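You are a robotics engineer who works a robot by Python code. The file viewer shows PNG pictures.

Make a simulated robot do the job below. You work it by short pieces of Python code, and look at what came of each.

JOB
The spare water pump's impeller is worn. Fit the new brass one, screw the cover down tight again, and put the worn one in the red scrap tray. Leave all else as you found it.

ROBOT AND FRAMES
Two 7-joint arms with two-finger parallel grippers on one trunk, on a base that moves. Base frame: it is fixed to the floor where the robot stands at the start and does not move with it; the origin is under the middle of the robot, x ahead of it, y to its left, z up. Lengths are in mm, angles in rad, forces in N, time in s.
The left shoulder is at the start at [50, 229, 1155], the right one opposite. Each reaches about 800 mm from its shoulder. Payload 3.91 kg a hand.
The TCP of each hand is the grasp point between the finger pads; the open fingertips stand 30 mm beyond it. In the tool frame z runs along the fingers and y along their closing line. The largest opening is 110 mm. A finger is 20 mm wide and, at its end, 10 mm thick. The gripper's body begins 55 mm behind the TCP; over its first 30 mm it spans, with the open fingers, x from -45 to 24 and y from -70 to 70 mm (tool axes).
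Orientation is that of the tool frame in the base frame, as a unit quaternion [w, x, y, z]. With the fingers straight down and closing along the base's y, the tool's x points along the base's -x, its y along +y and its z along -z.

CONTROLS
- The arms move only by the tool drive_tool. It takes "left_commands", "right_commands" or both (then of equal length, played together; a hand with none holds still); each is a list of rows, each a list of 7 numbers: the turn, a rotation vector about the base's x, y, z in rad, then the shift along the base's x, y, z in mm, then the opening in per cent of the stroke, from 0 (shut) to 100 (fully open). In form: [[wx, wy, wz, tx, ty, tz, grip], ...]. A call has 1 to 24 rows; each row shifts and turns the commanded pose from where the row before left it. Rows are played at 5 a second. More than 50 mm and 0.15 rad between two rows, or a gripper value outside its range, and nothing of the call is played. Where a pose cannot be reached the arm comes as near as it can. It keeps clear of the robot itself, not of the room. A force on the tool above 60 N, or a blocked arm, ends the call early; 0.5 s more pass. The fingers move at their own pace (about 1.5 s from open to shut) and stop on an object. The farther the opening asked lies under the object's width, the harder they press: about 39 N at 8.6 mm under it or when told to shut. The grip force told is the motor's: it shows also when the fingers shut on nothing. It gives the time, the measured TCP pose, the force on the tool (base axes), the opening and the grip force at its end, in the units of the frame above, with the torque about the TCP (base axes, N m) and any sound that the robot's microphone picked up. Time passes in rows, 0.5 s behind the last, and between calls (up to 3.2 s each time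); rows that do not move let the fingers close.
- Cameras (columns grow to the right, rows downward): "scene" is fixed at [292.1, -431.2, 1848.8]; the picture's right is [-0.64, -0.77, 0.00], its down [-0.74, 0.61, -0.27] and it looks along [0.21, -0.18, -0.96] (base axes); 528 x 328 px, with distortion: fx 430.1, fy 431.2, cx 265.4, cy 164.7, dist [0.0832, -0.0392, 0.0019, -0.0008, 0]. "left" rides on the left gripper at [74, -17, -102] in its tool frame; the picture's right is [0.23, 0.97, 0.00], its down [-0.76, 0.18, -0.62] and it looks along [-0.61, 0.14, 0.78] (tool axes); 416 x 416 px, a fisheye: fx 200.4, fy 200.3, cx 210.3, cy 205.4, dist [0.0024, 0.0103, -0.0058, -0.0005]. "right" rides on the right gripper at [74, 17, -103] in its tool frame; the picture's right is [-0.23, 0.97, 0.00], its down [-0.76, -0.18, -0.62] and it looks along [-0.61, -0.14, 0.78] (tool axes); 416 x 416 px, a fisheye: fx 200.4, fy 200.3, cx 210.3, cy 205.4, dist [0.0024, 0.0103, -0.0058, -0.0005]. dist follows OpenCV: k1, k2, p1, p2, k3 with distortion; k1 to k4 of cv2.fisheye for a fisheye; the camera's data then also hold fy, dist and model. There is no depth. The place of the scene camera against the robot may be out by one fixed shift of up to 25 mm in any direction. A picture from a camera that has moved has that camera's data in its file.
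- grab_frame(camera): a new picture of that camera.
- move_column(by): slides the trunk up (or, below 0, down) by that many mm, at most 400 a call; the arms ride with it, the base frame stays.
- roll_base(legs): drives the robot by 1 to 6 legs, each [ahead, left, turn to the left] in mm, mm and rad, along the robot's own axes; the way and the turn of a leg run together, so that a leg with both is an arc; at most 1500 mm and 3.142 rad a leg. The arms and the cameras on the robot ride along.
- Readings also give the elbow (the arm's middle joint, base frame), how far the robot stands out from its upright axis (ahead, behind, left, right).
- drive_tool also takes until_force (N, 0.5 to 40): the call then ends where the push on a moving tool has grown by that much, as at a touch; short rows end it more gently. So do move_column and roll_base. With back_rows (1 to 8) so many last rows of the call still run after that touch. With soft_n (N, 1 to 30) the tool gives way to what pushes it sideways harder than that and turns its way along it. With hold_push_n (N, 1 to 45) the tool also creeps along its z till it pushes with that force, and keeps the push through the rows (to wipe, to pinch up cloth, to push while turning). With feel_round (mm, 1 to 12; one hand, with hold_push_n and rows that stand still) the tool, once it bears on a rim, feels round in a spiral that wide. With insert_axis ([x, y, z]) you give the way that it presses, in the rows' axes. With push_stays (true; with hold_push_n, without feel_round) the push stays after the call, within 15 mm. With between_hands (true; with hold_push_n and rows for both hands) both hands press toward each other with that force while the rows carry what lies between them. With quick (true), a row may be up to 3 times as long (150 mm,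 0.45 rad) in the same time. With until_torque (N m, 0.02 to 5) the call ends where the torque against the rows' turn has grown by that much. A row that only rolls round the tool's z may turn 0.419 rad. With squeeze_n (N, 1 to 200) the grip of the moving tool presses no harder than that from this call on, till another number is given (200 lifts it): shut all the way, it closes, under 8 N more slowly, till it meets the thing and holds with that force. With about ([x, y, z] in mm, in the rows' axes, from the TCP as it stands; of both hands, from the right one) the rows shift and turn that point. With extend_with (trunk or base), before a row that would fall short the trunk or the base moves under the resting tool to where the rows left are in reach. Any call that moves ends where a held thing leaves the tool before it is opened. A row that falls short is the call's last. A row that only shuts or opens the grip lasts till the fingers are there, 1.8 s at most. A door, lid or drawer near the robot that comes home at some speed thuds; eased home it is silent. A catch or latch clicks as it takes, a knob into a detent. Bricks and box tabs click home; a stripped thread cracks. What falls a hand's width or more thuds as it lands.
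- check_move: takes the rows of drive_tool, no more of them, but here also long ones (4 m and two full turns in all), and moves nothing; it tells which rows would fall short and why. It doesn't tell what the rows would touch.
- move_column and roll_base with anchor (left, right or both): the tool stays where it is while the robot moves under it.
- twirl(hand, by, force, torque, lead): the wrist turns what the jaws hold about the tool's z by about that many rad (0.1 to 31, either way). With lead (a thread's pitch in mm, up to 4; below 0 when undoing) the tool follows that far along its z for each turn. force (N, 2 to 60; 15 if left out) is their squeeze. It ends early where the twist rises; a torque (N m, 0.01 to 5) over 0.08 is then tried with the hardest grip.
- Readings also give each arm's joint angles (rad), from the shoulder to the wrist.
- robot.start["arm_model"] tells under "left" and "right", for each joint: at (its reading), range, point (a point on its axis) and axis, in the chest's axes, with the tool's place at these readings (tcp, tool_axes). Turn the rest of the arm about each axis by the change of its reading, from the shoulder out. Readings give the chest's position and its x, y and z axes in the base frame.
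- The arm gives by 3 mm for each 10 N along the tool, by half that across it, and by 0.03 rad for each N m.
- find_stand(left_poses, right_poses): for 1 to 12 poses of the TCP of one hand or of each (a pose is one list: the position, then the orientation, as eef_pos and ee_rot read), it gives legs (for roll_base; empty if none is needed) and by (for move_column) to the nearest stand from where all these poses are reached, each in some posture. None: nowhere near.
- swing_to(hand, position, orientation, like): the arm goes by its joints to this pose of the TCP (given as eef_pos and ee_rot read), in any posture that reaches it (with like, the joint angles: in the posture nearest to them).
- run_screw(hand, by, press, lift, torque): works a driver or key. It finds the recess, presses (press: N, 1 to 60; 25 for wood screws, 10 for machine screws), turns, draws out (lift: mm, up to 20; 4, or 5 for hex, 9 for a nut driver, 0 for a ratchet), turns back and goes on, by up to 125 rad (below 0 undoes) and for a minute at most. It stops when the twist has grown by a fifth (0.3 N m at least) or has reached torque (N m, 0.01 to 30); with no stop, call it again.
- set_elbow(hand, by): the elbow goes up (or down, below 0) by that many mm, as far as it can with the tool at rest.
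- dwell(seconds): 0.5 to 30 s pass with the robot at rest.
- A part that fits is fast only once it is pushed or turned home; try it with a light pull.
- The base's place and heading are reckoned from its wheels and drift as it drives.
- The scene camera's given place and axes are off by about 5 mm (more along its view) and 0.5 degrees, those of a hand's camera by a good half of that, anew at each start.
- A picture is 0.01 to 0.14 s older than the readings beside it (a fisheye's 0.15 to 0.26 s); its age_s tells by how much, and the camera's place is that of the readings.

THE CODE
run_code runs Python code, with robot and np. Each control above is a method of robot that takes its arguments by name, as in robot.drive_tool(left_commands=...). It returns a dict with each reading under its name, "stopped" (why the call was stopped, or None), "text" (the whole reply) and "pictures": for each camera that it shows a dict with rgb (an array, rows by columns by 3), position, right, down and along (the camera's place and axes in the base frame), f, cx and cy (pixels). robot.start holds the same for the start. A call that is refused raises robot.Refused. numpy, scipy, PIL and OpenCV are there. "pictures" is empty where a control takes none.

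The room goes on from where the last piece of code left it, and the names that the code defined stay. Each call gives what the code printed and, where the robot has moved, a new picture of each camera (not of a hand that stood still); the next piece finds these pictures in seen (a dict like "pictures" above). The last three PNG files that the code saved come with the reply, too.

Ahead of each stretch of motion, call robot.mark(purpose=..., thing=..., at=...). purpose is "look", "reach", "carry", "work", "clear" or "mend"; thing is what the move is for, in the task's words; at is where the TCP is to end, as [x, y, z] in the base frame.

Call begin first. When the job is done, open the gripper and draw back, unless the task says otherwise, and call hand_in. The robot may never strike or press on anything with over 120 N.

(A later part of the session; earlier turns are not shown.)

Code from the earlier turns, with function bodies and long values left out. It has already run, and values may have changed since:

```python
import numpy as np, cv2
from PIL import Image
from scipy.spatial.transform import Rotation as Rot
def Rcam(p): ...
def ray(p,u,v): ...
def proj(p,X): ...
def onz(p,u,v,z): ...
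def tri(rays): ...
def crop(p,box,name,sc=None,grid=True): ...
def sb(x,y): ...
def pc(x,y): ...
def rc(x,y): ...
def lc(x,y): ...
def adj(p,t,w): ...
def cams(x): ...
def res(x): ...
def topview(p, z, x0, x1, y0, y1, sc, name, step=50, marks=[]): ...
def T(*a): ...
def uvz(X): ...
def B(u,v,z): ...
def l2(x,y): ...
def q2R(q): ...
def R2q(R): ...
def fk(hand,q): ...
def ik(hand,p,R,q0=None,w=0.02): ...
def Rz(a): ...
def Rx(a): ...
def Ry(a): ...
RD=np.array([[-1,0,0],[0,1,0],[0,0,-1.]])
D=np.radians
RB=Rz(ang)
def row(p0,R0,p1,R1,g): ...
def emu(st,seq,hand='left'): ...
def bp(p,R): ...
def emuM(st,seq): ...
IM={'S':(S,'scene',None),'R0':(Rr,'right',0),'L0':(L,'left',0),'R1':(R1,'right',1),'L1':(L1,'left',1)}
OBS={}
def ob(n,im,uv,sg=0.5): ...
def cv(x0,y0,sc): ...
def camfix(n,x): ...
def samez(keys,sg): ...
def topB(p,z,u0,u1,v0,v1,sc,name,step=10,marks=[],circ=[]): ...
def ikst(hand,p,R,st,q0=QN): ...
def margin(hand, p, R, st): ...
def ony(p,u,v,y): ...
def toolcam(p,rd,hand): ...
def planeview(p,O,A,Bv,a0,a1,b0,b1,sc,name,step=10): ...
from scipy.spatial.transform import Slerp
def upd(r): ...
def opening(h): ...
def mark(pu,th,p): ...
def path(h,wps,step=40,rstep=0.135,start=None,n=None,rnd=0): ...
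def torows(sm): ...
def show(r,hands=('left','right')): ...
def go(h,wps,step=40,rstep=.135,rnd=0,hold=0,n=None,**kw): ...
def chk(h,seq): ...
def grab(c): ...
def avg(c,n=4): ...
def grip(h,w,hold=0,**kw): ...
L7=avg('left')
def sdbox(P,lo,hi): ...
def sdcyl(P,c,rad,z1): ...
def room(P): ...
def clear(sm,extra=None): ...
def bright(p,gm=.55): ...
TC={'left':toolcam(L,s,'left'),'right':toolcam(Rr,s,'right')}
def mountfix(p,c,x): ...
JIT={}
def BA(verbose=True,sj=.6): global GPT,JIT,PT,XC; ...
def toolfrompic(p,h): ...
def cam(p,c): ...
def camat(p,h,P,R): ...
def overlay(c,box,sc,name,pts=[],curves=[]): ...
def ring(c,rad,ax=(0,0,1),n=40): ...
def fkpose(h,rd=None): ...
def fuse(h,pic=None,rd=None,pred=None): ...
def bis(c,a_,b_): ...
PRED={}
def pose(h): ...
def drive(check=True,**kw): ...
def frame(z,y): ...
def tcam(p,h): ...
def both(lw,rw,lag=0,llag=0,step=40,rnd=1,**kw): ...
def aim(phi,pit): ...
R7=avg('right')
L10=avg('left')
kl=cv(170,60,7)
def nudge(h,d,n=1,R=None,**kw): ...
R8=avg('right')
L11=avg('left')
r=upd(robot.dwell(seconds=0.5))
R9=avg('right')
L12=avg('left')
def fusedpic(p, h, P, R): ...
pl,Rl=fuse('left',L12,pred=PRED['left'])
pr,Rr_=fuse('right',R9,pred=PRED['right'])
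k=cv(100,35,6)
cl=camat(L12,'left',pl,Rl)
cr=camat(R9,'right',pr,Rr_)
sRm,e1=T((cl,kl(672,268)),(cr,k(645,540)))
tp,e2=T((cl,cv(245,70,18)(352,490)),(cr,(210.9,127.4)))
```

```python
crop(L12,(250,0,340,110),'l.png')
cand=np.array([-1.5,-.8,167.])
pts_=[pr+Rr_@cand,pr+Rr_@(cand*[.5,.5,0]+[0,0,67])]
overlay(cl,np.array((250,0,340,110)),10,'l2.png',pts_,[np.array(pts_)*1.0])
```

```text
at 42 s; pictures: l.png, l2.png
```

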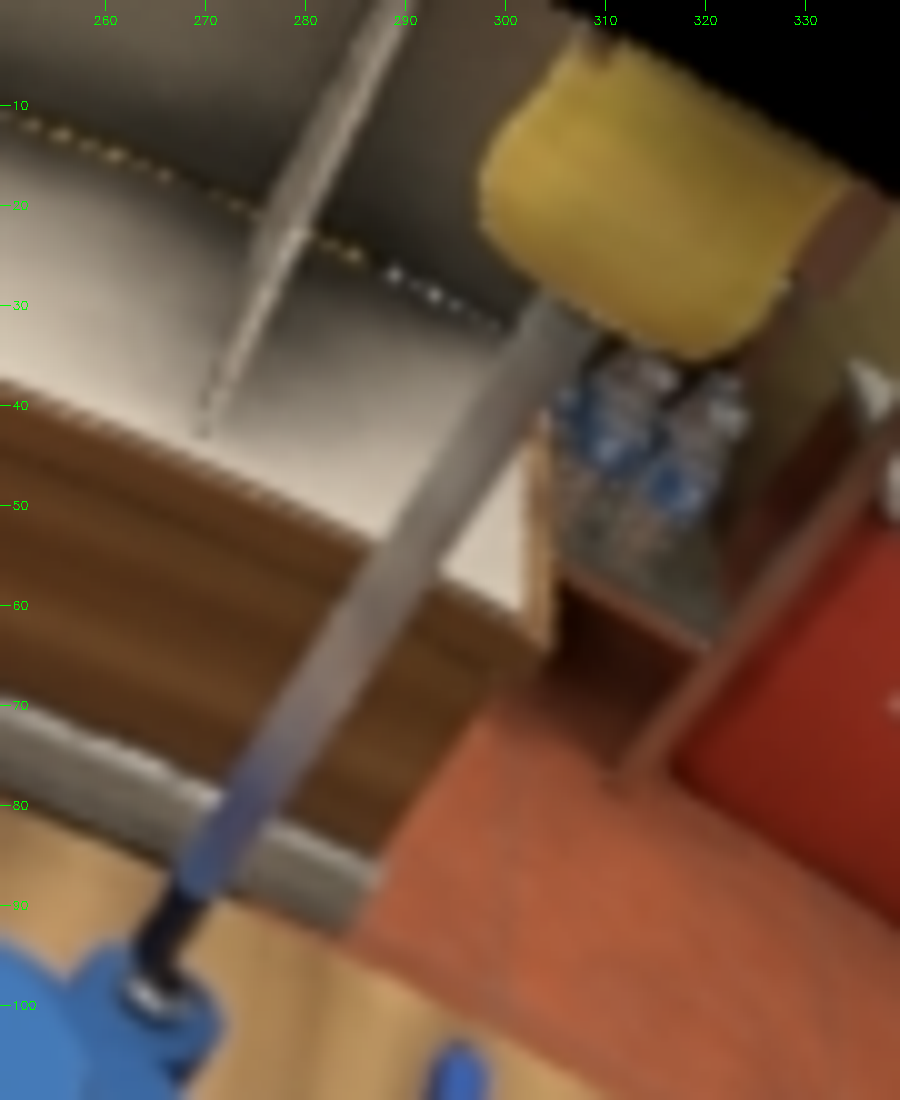

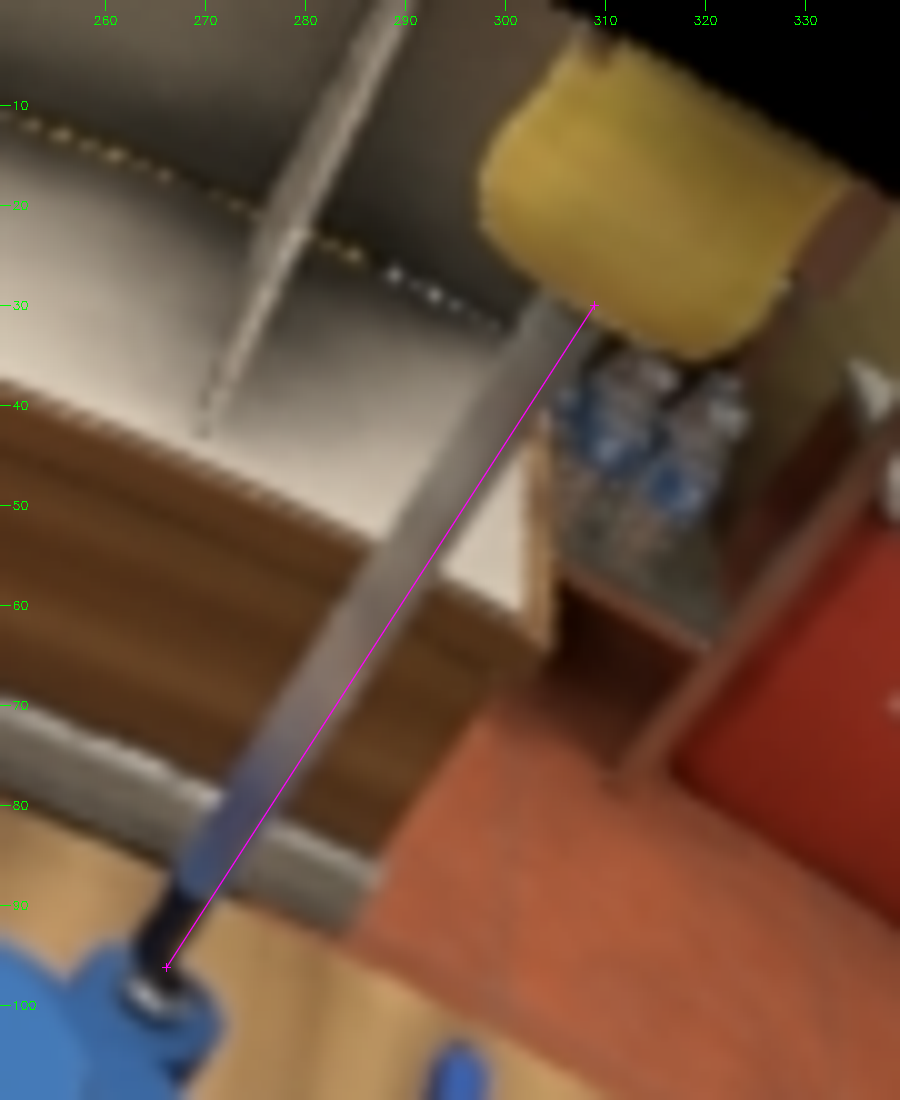

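```python
def settle(t=.5):
    r=upd(robot.dwell(seconds=t));return r
mark('mend','cover screw',pr+[-2.9,-4.6,1.5])
r=nudge('right',(-2.9,-4.6,1.5),1);settle()
R10=avg('right');L13=avg('left')
pr,Rr_=fuse('right',R10,pred=PRED['right']);cr=camat(R10,'right',pr,Rr_)
TIP=np.array([-2.7,-.8,168.5]);SCR={k:uvz(PT[k]) for k in('sR','sL','sB')}
print(pr,pr+Rr_@TIP,SCR['sR'])
vl=lambda c:np.array([c+[0,0,t] for t in (0,10,20,40)])
overlay(cr,np.array((190,105,235,150)),18,'r.png',[SCR['sR']],[vl(SCR['sR'])]);overlay(camat(L13,'left',pl,Rl),np.array((245,70,290,115)),18,'l.png',[SCR['sR']],[vl(SCR['sR'])])
```

```text
right uvz [ 644.38 -386.29 1083.76] zax [0.006, 0.001, -1.0] xax [-0.994, -0.108, -0.006] F [ 0.12  0.57 -1.7 ] T [ 0.   -0.01  0.01] open 29.1 38.3 q [1.881, 0.047, -1.543, 1.513, -1.269, 1.627, -1.974]
clock: 43.0 | right joints allow a turn about the tool's z of: [5.585, -1.047] | chest position: [104.3, -438.6, 1154.5] | stops so far: 2
[ 644.67 -386.1  1083.81] [ 648.49 -386.39  915.33] [ 648.21 -387.1   908.87]
at 43 s; pictures: scene, right, r.png, l.png
```

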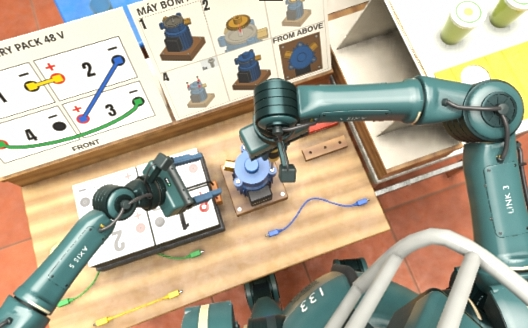

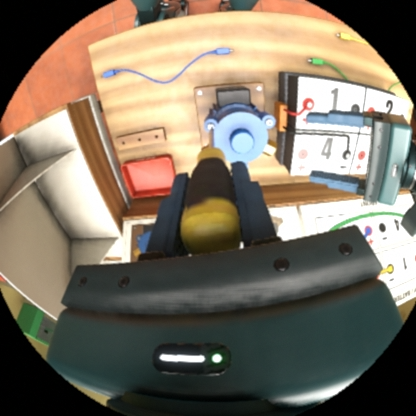

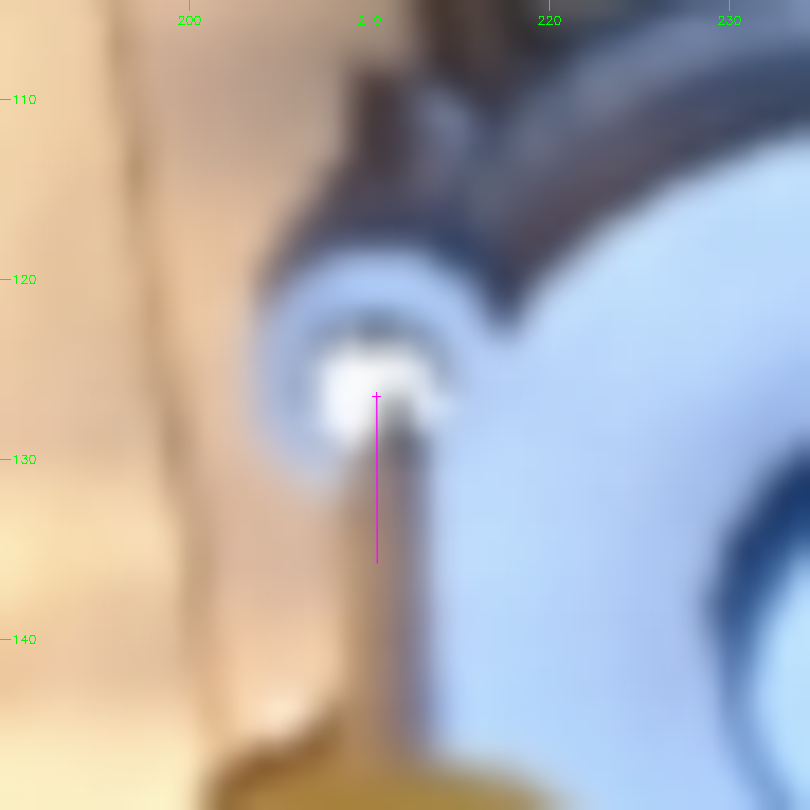

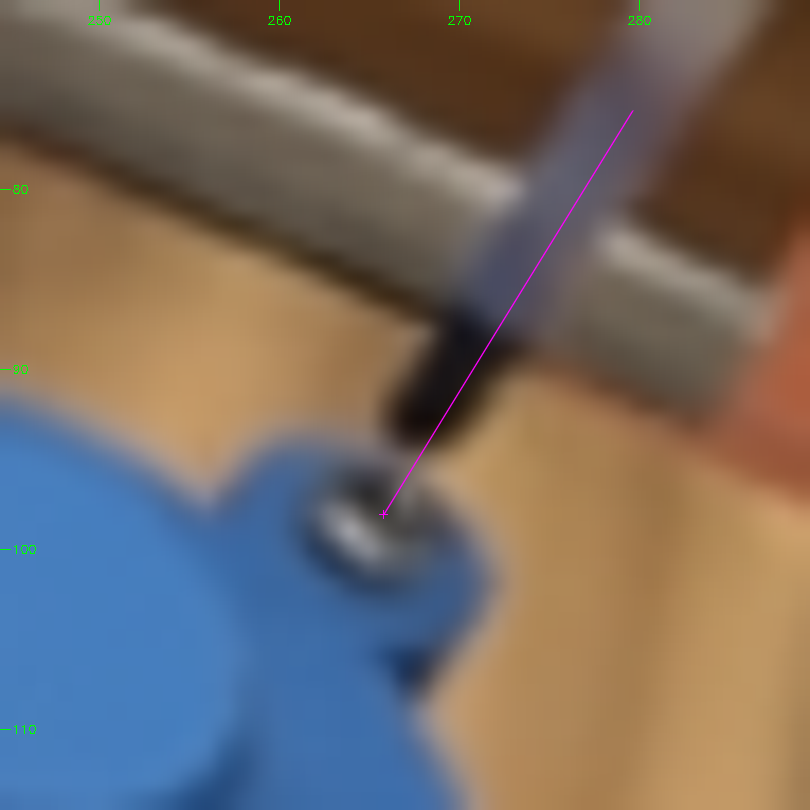

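```python
mark('work','cover screw',pr-[0,0,8])
def rs(**kw):
    r=upd(robot.run_screw(hand='right',**kw));PRED.pop('right',None);show(r,['right']);return r
r=rs(by=-19,press=14,lift=4)
settle();R11=avg('right');L14=avg('left')
overlay(camat(L14,'left',pl,Rl),np.array((245,70,290,115)),18,'l.png',[SCR['sR']+[0,0,t] for t in (0,2,4,6)])
pr,Rr_=fuse('right',R11);print(pr+Rr_@TIP)
```

```text
right uvz [ 646.98 -386.94 1083.55] zax [-0.012, -0.006, -1.0] xax [-0.906, -0.422, 0.013] F [-0.17  0.79 -2.1 ] T [ 0.02 -0.02 -0.03] open 29.1 39.1 q [1.777, 0.031, -1.429, 1.487, -1.365, 1.74, -2.292]
clock: 102.0 | chest position: [104.4, -438.1, 1155.6] | stops so far: 2 | turned: -12.322
[ 648.52 -387.43  914.89]
at 103 s; pictures: scene, right, l.png
```

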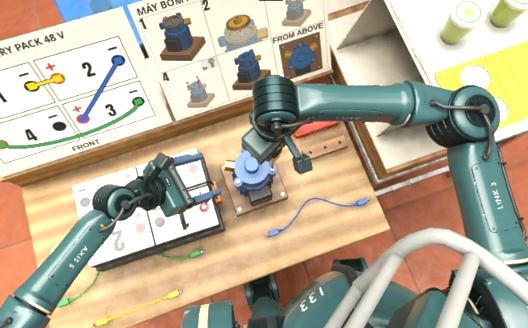

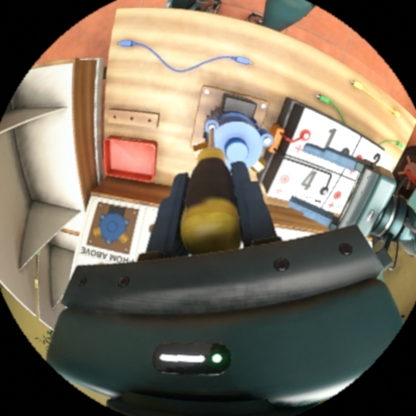

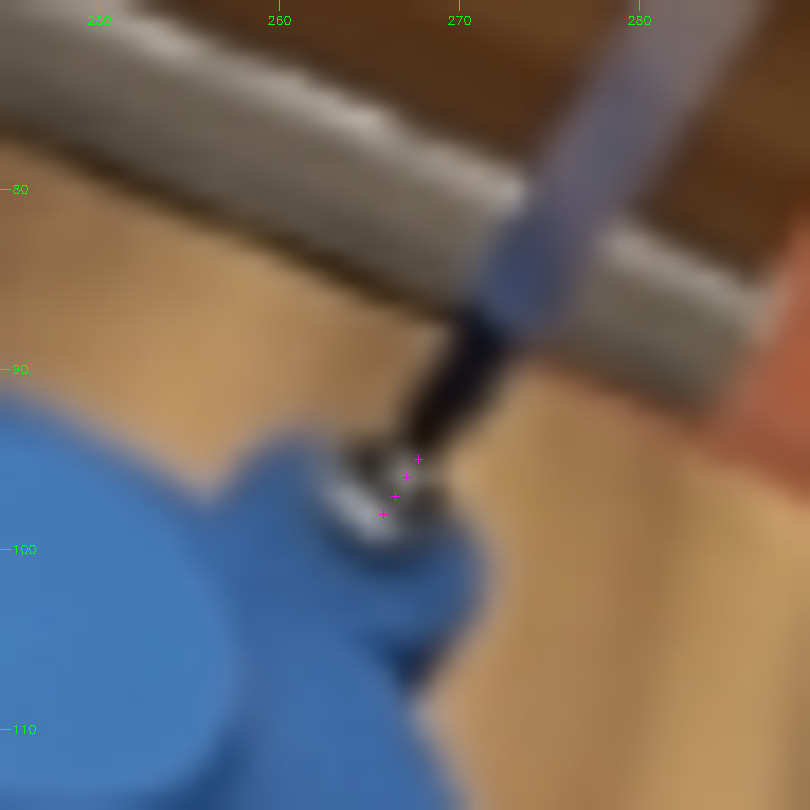

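```python
def look2(key,dz=0):
    global pl,Rl,pr,Rr_,cl,cr
    settle();Rp=avg('right',2);Lp=avg('left',2)
    pl,Rl=fuse('left',Lp);pr,Rr_=fuse('right',Rp,pred=PRED.get('right'))
    cl=camat(Lp,'left',pl,Rl);cr=camat(Rp,'right',pr,Rr_)
    X=SCR[key]+[0,0,dz];print('tip-screw by readings',pr+Rr_@TIP-X)
    ims=[]
    for c in(cr,cl):
        q=proj(c,X)[0].round().astype(int);bx=np.array((q[0]-20,q[1]-24,q[0]+20,q[1]+20))
        overlay(c,bx,18,'tmp.png',[X,X+[0,0,6]],[vl(X)]);ims.append(np.array(Image.open('tmp.png')))
    Image.fromarray(np.hstack(ims)).save('two.png');import os;os.remove('tmp.png')
    return Rp,Lp
def tipto(key,via,yaw,dz=6.5):
    pr,Rr_=pose('right');Rn=Rz(D(yaw))@RD;tg=SCR[key]+[0,0,dz]-Rn@TIP
    sl=Slerp([0,1],Rot.from_matrix([Rr_,Rn]));t0=pr+Rr_@TIP
    tips=[t0+[0,0,5]]+[np.array(v,float) for v in via]+[SCR[key]+[0,0,dz+5]]
    fr=np.linspace(.1,.95,len(tips))
    w=[(t-sl(f).as_matrix()@TIP,sl(f).as_matrix(),0) for t,f in zip(tips,fr)]+[(tg,Rn,0)]
    mark('reach','cover screw',tg)
    return go('right',w,step=16,rnd=1)
r=tipto('sB',[(692,-382,926)],0)
Rp,Lp=look2('sB')
```

```text
right uvz [ 714.73 -345.74 1083.91] zax [0.004, 0.001, -1.0] xax [-1.0, -0.003, -0.004] F [ 0.04 -0.41 -0.8 ] T [ 0.01  0.   -0.02] open 29.1 39.4 q [1.796, -0.197, -1.471, 1.035, -1.412, 1.726, -2.096]
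clock: 104.6 | right joints allow a turn about the tool's z of: [5.236, -0.873] | chest position: [104.0, -437.9, 1154.3] | stops so far: 2
tip-screw by readings [-0.66  0.73  6.73]
at 105 s; pictures: scene, right, two.png
```

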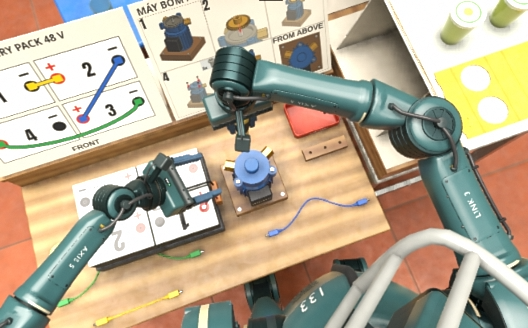

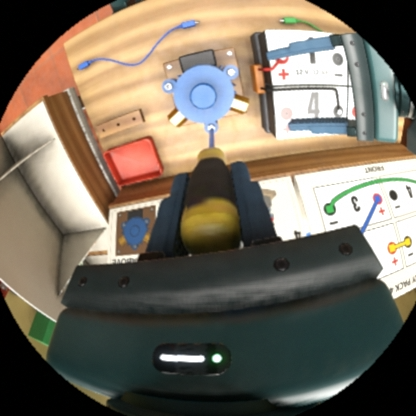

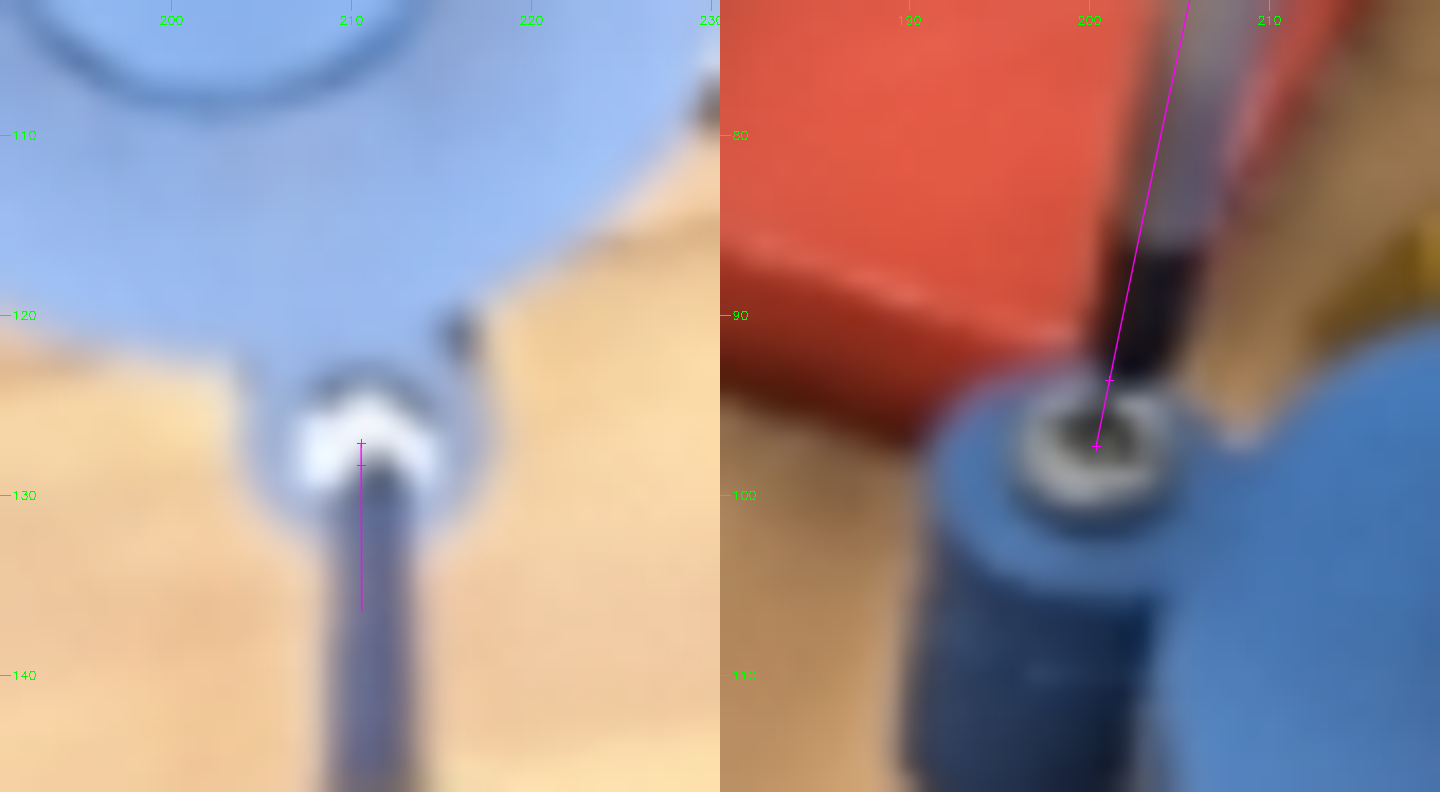

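```python
r=nudge('right',(1.6,-.3,0),1)
mark('work','cover screw',pose('right')[0]-[0,0,8])
r=rs(by=-7.5,press=14,lift=4)
Rp,Lp=look2('sB')
```

```text
right uvz [ 716.29 -345.76 1083.71] zax [0.005, 0.001, -1.0] xax [-1.0, -0.005, -0.005] F [ 0.04 -0.41  0.1 ] T [ 0.03 -0.01  0.03] open 29.1 38.5 q [1.796, -0.199, -1.473, 1.025, -1.412, 1.726, -2.105]
clock: 105.5 | right joints allow a turn about the tool's z of: [5.236, -0.873] | chest position: [104.1, -437.7, 1154.3] | stops so far: 2
right uvz [ 717.94 -346.13 1079.78] zax [-0.009, 0.01, -1.0] xax [-0.811, 0.584, 0.013] F [ 0.91  0.43 -0.5 ] T [-0.03  0.02  0.  ] open 29.1 39.2 q [1.787, -0.201, -1.477, 1.012, -1.403, 1.719, -1.484]
clock: 166.2 | chest position: [104.0, -437.7, 1154.3] | stops so far: 2 | turned: -7.47
tip-screw by readings [-0.67 -0.3   2.36]
at 167 s; pictures: scene, right, two.png
```

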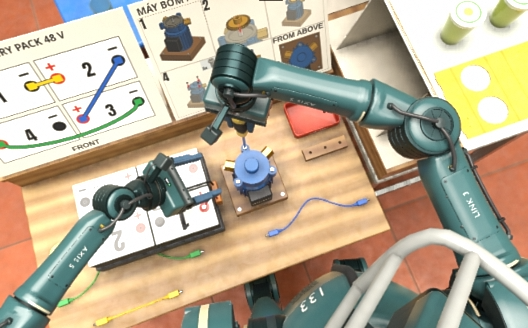

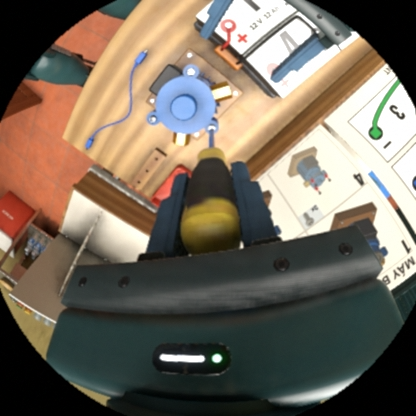

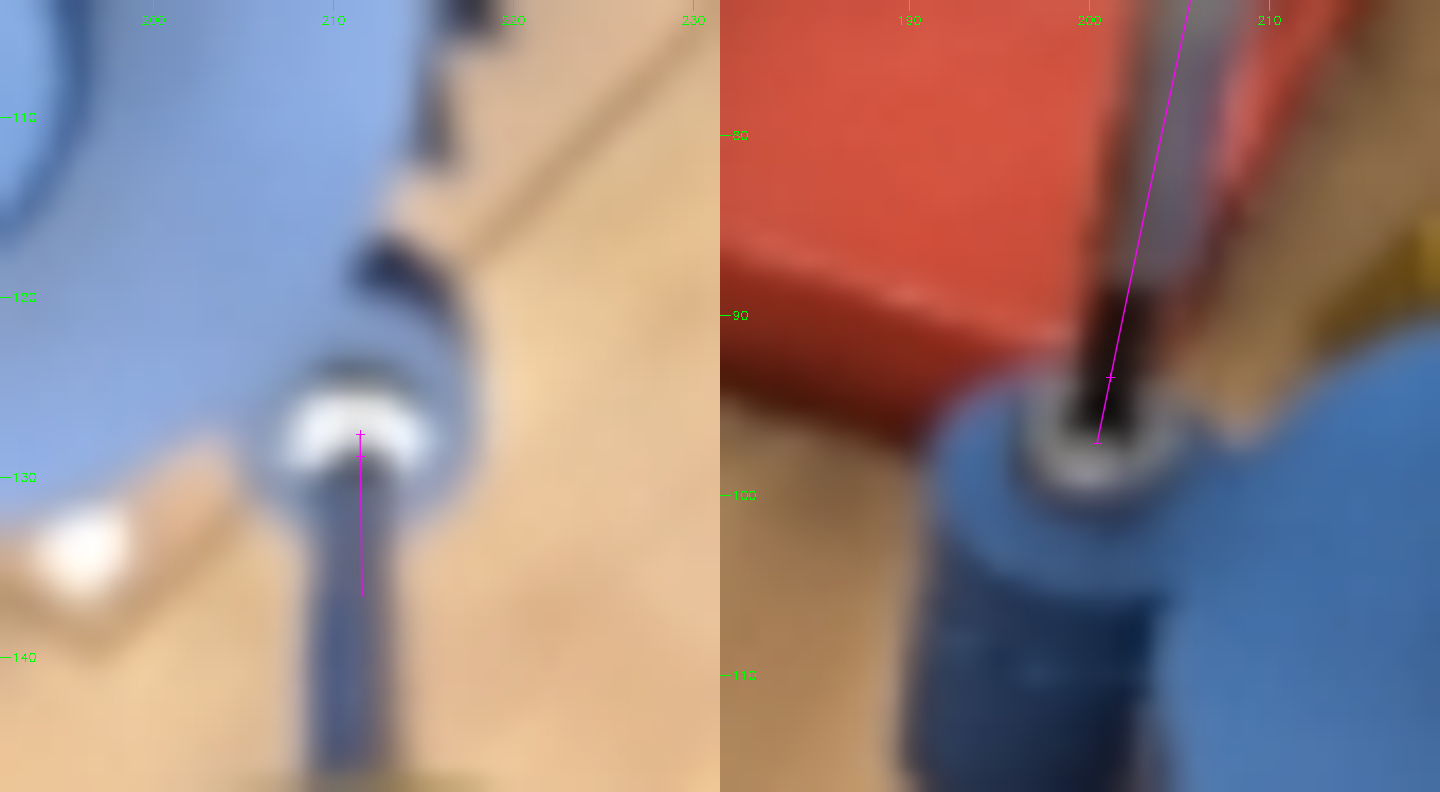

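```python
def tipto(key,via,yaw,dz=6.5,off=(0,0,0),up=10):
    pr,Rr_=pose('right');Rn=Rz(D(yaw))@RD;tg=SCR[key]+[0,0,dz]+off-Rn@TIP
    sl=Slerp([0,1],Rot.from_matrix([Rr_,Rn]));t0=pr+Rr_@TIP
    tips=[t0+[0,0,up]]+[np.array(v,float) for v in via]+[SCR[key]+[0,0,dz+5]]
    fr=np.linspace(.05,.95,len(tips))
    w=[(t-sl(f).as_matrix()@TIP,sl(f).as_matrix(),0) for t,f in zip(tips,fr)]+[(tg,Rn,0)]
    mark('reach','cover screw',tg)
    return go('right',w,step=16,rnd=0)
r=tipto('sL',[(692,-311,926)],-30,off=(.6,-.3,0))
Rp,Lp=look2('sL')
```

```text
right uvz [ 646.92 -304.46 1082.76] zax [-0.005, -0.001, -1.0] xax [-0.866, 0.5, 0.004] F [ 1.06  0.59 -0.5 ] T [0.03 0.02 0.04] open 29.1 39.1 q [1.806, -0.225, -1.443, 1.241, -1.368, 1.716, -1.325]
clock: 168.7 | right joints allow a turn about the tool's z of: [4.538, -1.571] | chest position: [104.1, -437.8, 1154.3] | stops so far: 2
tip-screw by readings [-0.72 -0.83  5.44]
at 169 s; pictures: scene, right, two.png
```

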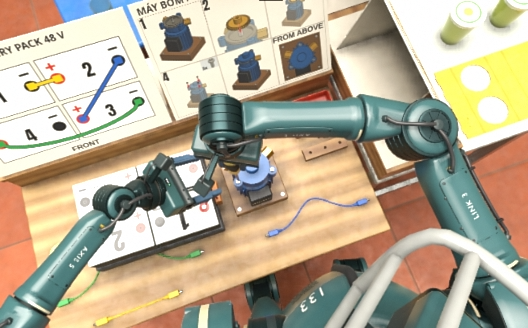

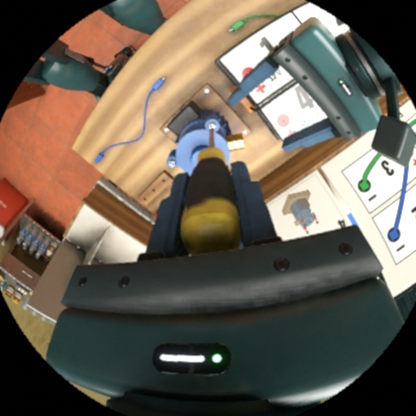

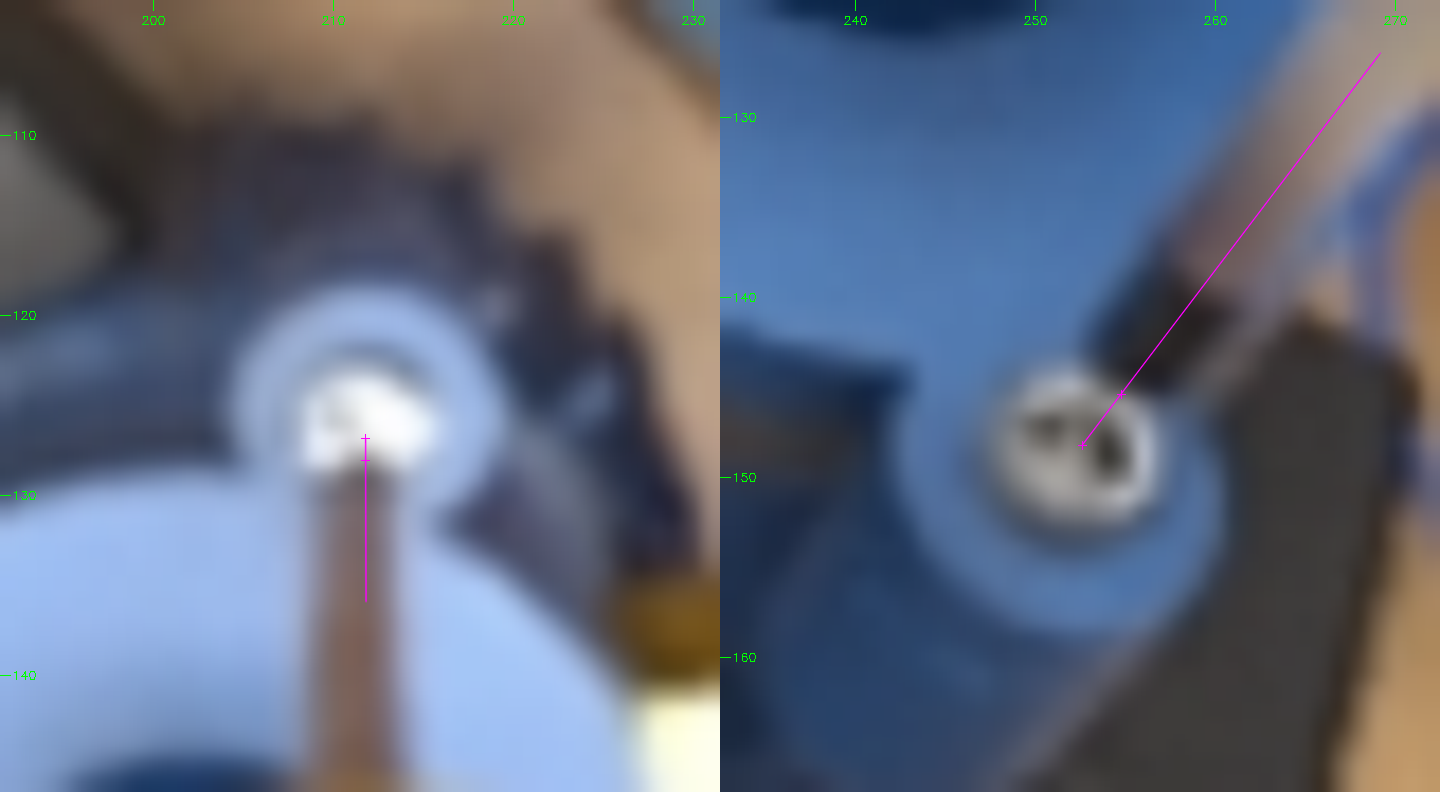

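```python
mark('work','cover screw',pose('right')[0]-[0,0,8])
r=rs(by=-7.5,press=14,lift=4)
Rp,Lp=look2('sL')
```

```text
right uvz [ 648.27 -305.06 1082.06] zax [-0.015, -0.009, -1.0] xax [-0.826, -0.564, 0.017] F [-0.49 -1.02 -1.8 ] T [ 0.01 -0.03  0.  ] open 29.1 39.1 q [1.768, -0.237, -1.4, 1.225, -1.419, 1.763, -2.45]
clock: 222.8 | chest position: [104.0, -437.7, 1154.3] | stops so far: 2 | turned: -2.635
tip-screw by readings [0.03 0.72 4.64]
at 223 s; pictures: scene, right, two.png
```

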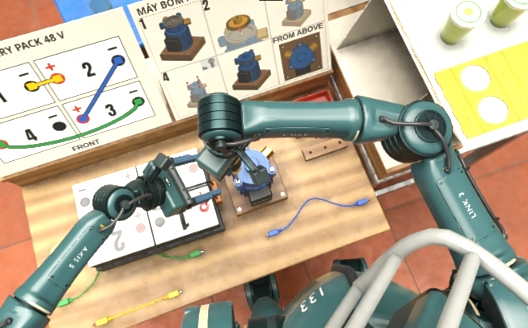

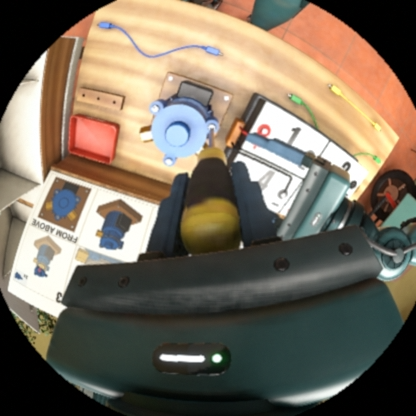

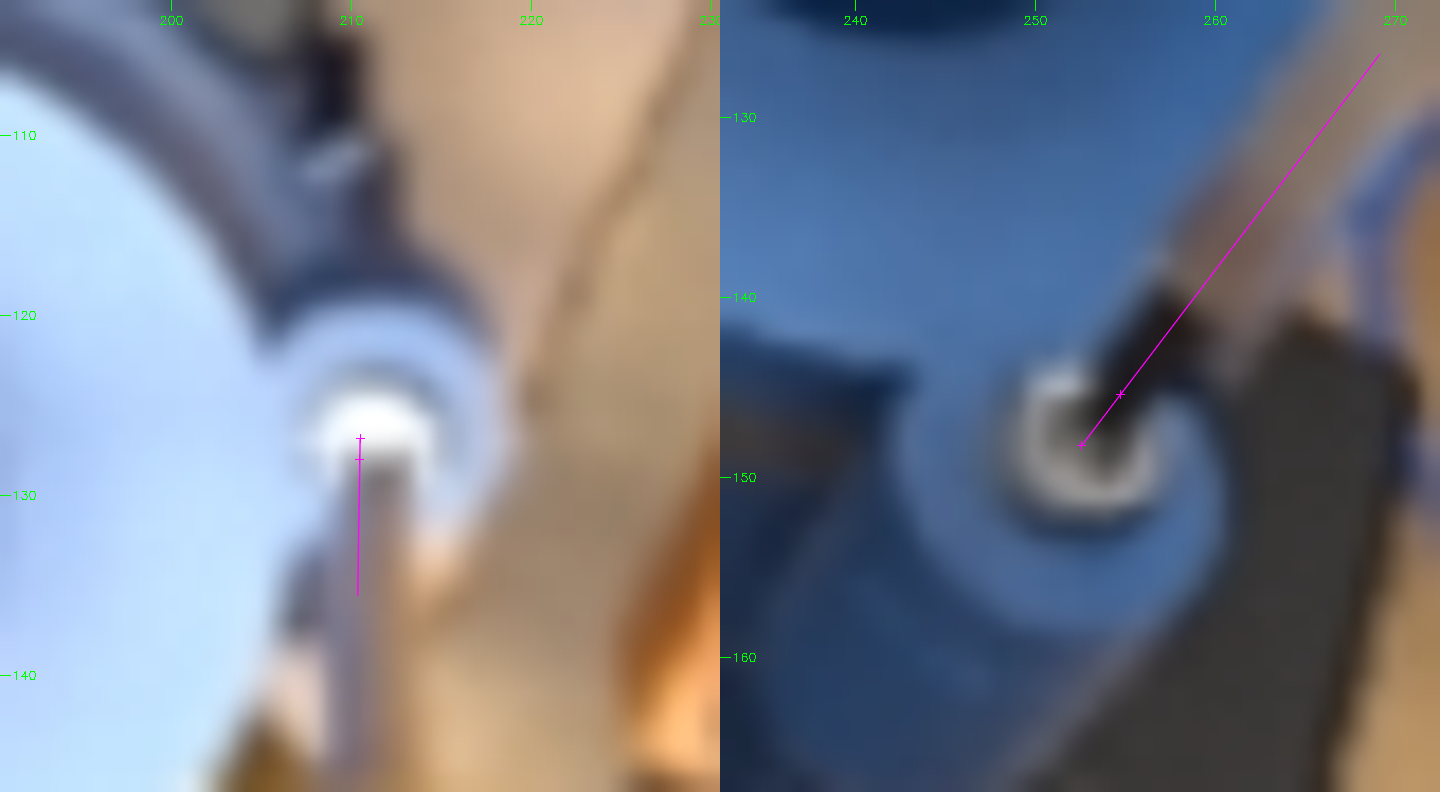

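```python
print(r['text']);print({k:v for k,v in r.items() if k not in('text','pictures')})
```

```text
clock: 222.8
left_eef_pos: [560.1, -440.6, 953.7]
left_ee_rot: [-0.336, -0.579, 0.686, -0.285]
left_contact_force: [0.2, -0.2, -1.0]
left_ft_torque: [-0.04, 0.03, -0.01]
left_opening: 80.0
left_finger_force: 0.1
left_joint angles: [1.21, 1.489, -1.492, 2.129, -1.016, 0.646, -0.974]
left_elbow: [460.7, -26.3, 1142.0]
right_eef_pos: [509.2, -504.0, 1082.0]
right_ee_rot: [-0.009, -0.129, 0.992, -0.001]
right_contact_force: [-0.8, -0.8, -1.8]
right_ft_torque: [0.0, -0.03, 0.0]
right_opening: 29.1
right_finger_force: 39.1
right_joint angles: [1.768, -0.237, -1.4, 1.225, -1.419, 1.763, -2.45]
right_elbow: [325.1, -734.1, 1216.9]
trunk travel left (down, up): [-374.0, 129.0]
robot x, y, heading: [104.7, -442.1, -0.538]
stands out: [449.0, 295.0, 598.0, 295.0]
chest position: [104.0, -437.7, 1154.3]
chest axes: [[0.856, -0.517, 0.0], [0.517, 0.856, 0.0], [0.0, -0.0001, 1.0]]
stops so far: 2
turned: -2.635
{'stopped': None, 'clock': 222.8, 'left_eef_pos': [560.1, -440.6, 953.7], 'left_ee_rot': [-0.336, -0.579, 0.686, -0.285], 'left_contact_force': [0.2, -0.2, -1.0], 'left_ft_torque': [-0.04, 0.03, -0.01], 'left_opening': 80.0, 'left_finger_force': 0.1, 'left_joint angles': [1.21, 1.489, -1.492, 2.129, -1.016, 0.646, -0.974], 'left_elbow': [460.7, -26.3, 1142.0], 'right_eef_pos': [509.2, -504.0, 1082.0], 'right_ee_rot': [-0.009, -0.129, 0.992, -0.001], 'right_contact_force': [-0.8, -0.8, -1.8], 'right_ft_torque': [0.0, -0.03, 0.0], 'right_opening': 29.1, 'right_finger_force': 39.1, 'right_joint angles': [1.768, -0.237, -1.4, 1.225, -1.419, 1.763, -2.45], 'right_elbow': [325.1, -734.1, 1216.9], 'trunk travel left (down, up)': [-374.0, 129.0], 'robot x, y, heading': [104.7, -442.1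, -0.538], 'stands out': [449.0, 295.0, 598.0, 295.0], 'chest position': [104.0, -437.7, 1154.3], 'chest axes': [[0.856, -0.517, 0.0], [0.517, 0.856, 0.0], [0.0, -0.0001, 1.0]], 'stops so far': 2, 'turned': -2.635}
at 223 s; pictures: none, as the robot has not moved
```

```python
mark('work','cover screw',pose('right')[0]-[0,0,7])
r=rs(by=-5,press=12,lift=4)
Rp,Lp=look2('sL')
```

```text
right uvz [ 647.61 -307.14 1083.04] zax [-0.015, -0.003, -1.0] xax [-0.861, -0.508, 0.014] F [ 0.5   0.07 -1.2 ] T [-0.01  0.03  0.06] open 29.1 39.3 q [1.794, -0.223, -1.426, 1.239, -1.381, 1.735, -2.384]
clock: 234.1 | chest position: [104.0, -437.7, 1153.5] | stops so far: 2 | turned: -4.765
tip-screw by readings [-0.14 -1.02  5.11]
at 235 s; pictures: scene, right, two.png
```

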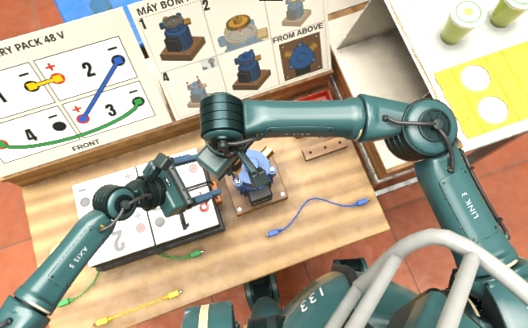

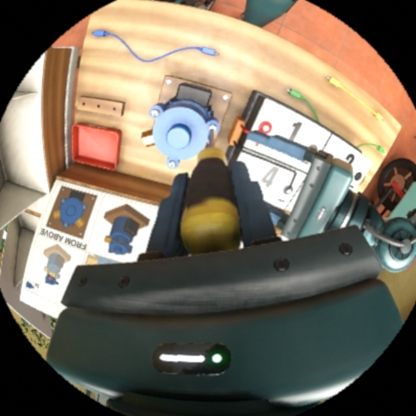

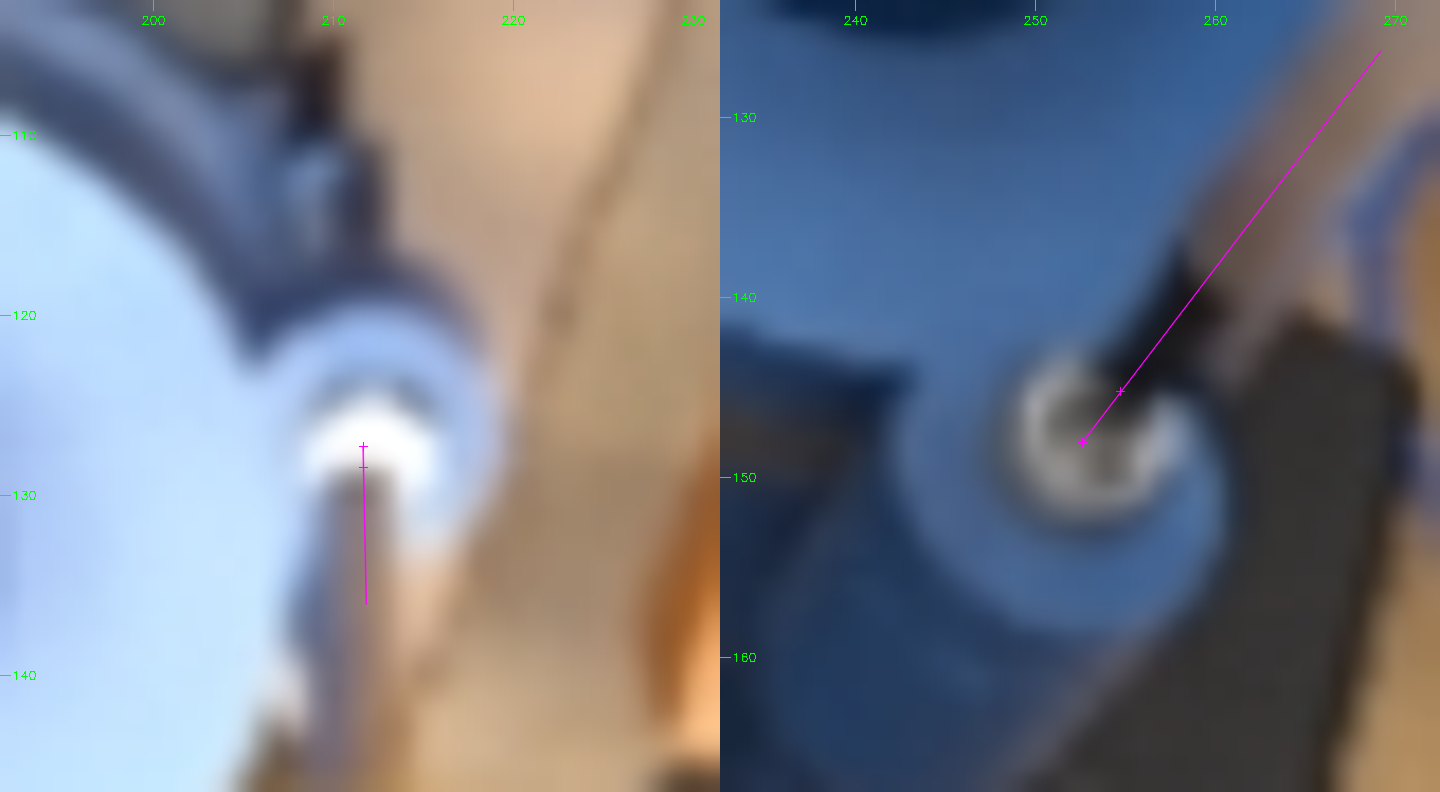

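```python
PC=np.mean(list(SCR.values()),0)[:2];print(PC)
c7=cam(adj(L7,JIT['L7'][:3]*0,JIT['L7'][3:]*0),'left')
def cov(zt=905,zs=892,zb=877):
    cv_=[]
    for k,X in SCR.items():
        cv_+=[ring((X[0],X[1],z),9.5) for z in(zt,zs,zb)]+[ring((X[0],X[1],zt),4.8)]
    cv_+=[ring((*PC,zt),38),ring((*PC,zt),14.5),ring((*PC,922.6),14.5)]
    return cv_
overlay(c7,np.array((330,120,416,280)),7,'l.png',[],cov())
c12=cam(IM['L12'][0],'left')
overlay(c12,np.array((180,80,280,175)),11,'l2.png',[],cov())
crop(L7,(0,85,60,160),'p.png',sc=10)
```

```text
[ 671.93 -346.65]
at 235 s; pictures: l.png, l2.png, p.png
```

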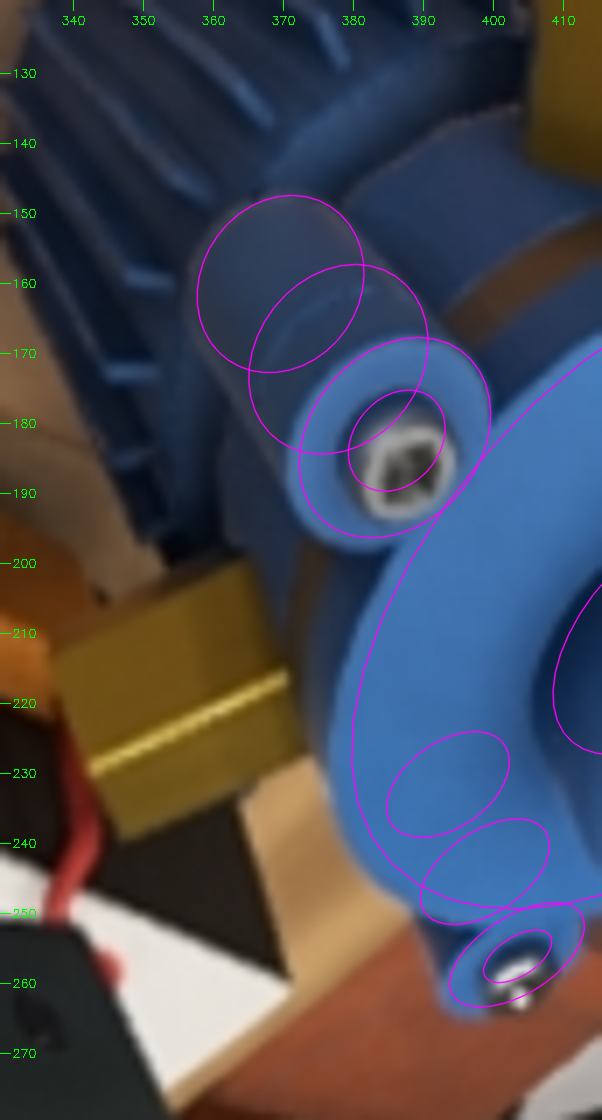

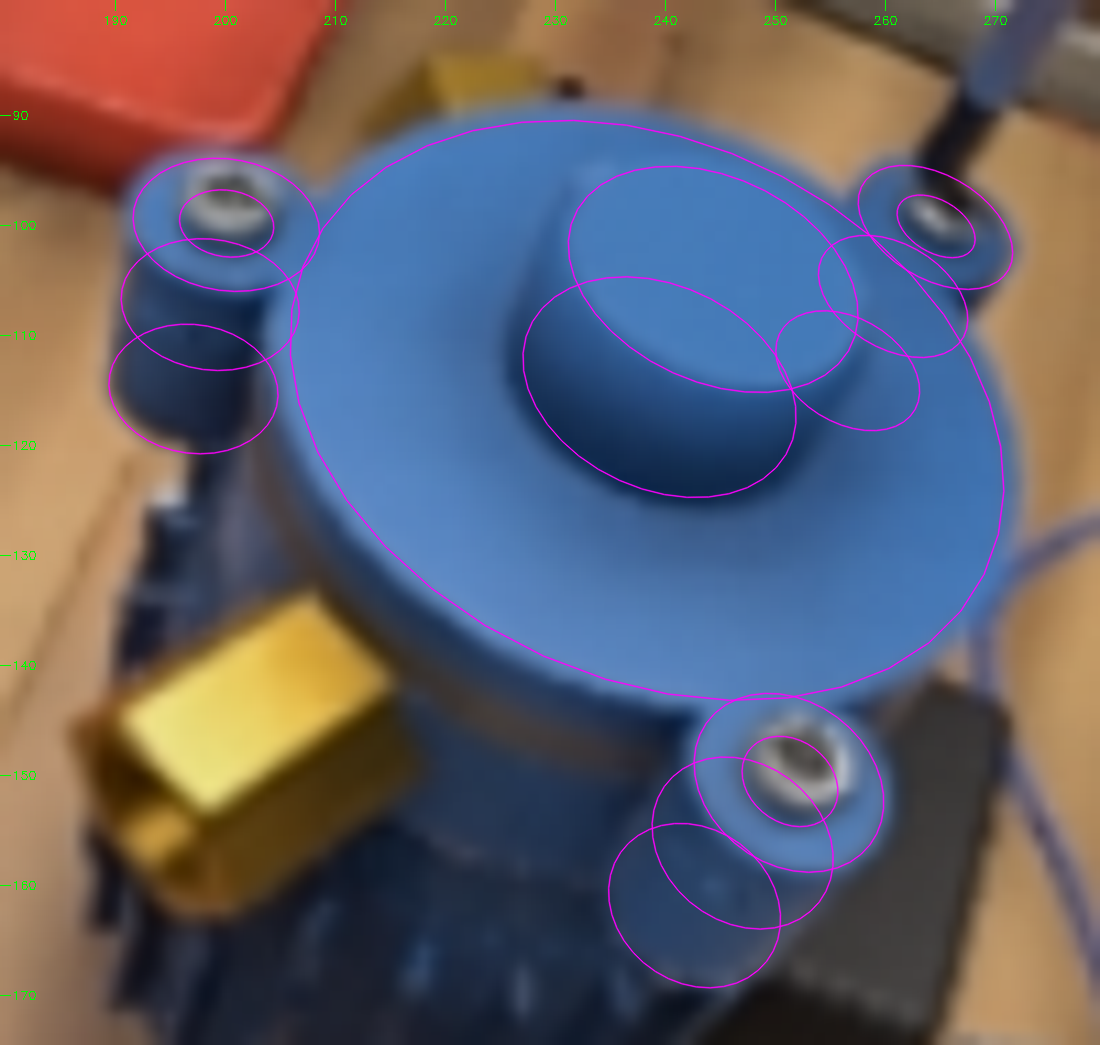

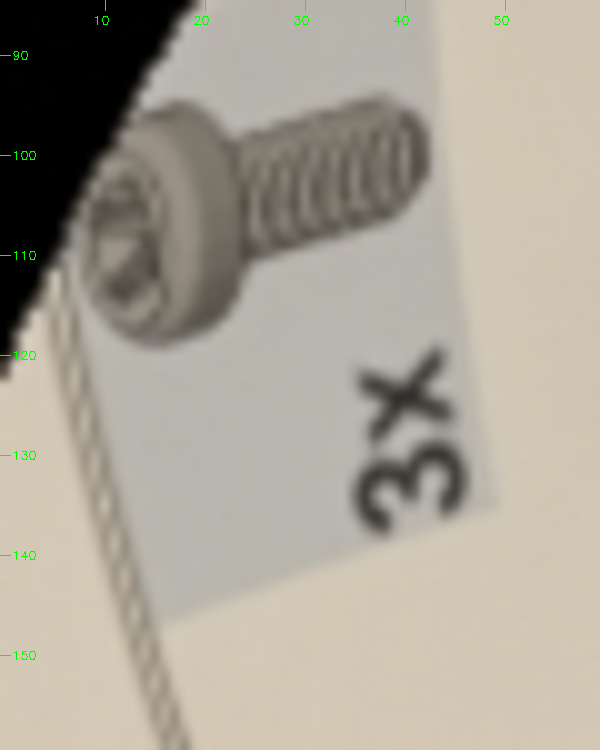

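```python
pr,Rr_=pose('right');PARK=np.array([500,-630,1065.]);RPK=Rz(D(35))@RD
rw=[(pr+[-4,-4,22],Rr_,0),((580,-450,1100),RPK,0),(PARK,RPK,0)]
RY=lambda y:Rz(D(y))@RD
tg=np.array([*SCR['sL'][:2],952]);pl,Rl=pose('left');sl=Slerp([0,1],Rot.from_matrix([Rl,RY(75)]))
lw=[((662,-270,972),sl(.6).as_matrix(),30),(tg+[0,0,12],sl(.95).as_matrix(),17),(tg,RY(75),17)]
print(clear(path('left',lw,rnd=1)))
mark('reach','cover screw',tg)
r=both(lw,rw,llag=5);settle()
Lp=avg('left');pl,Rl=fuse('left',Lp,pred=PRED['left']);cl=camat(Lp,'left',pl,Rl);print(pl)
X=SCR['sL']
overlay(cl,np.array((170,110,260,200)),11,'l.png',[X,X+[0,0,1.5]],[ring((X[0],X[1],905),10),ring((X[0],X[1],906.3),4.75)])
```

```text
{('hand', 'pump'): (np.float64(11.0), 9), ('hand', 'port'): (np.float64(29.0), 9)}
left uvz [ 648.96 -305.48  951.91] zax [0.003, 0.001, -1.0] xax [-0.257, -0.967, -0.001] F [-0.67  0.4   1.  ] T [-0.02  0.02 -0.02] open 17.7 0.0 q [1.524, 0.796, -1.567, 2.094, -1.618, 1.562, -0.328]
right uvz [ 500.48 -628.89 1065.9 ] zax [-0.001, -0.001, -1.0] xax [-0.821, -0.571, 0.001] F [ 0.59  0.74 -1.7 ] T [-0.02 -0.02 -0.01] open 29.1 39.1 q [1.702, 0.991, -1.3, 2.349, -1.246, 1.787, -2.548]
clock: 237.9 | left joints allow a turn about the tool's z of: [2.618, -3.316] | right joints allow a turn about the tool's z of: [5.585, -0.524] | chest position: [104.8, -438.5, 1156.7] | stops so far: 2
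[ 649.23 -305.59  951.61]
at 238 s; pictures: scene, right, left, l.png
```

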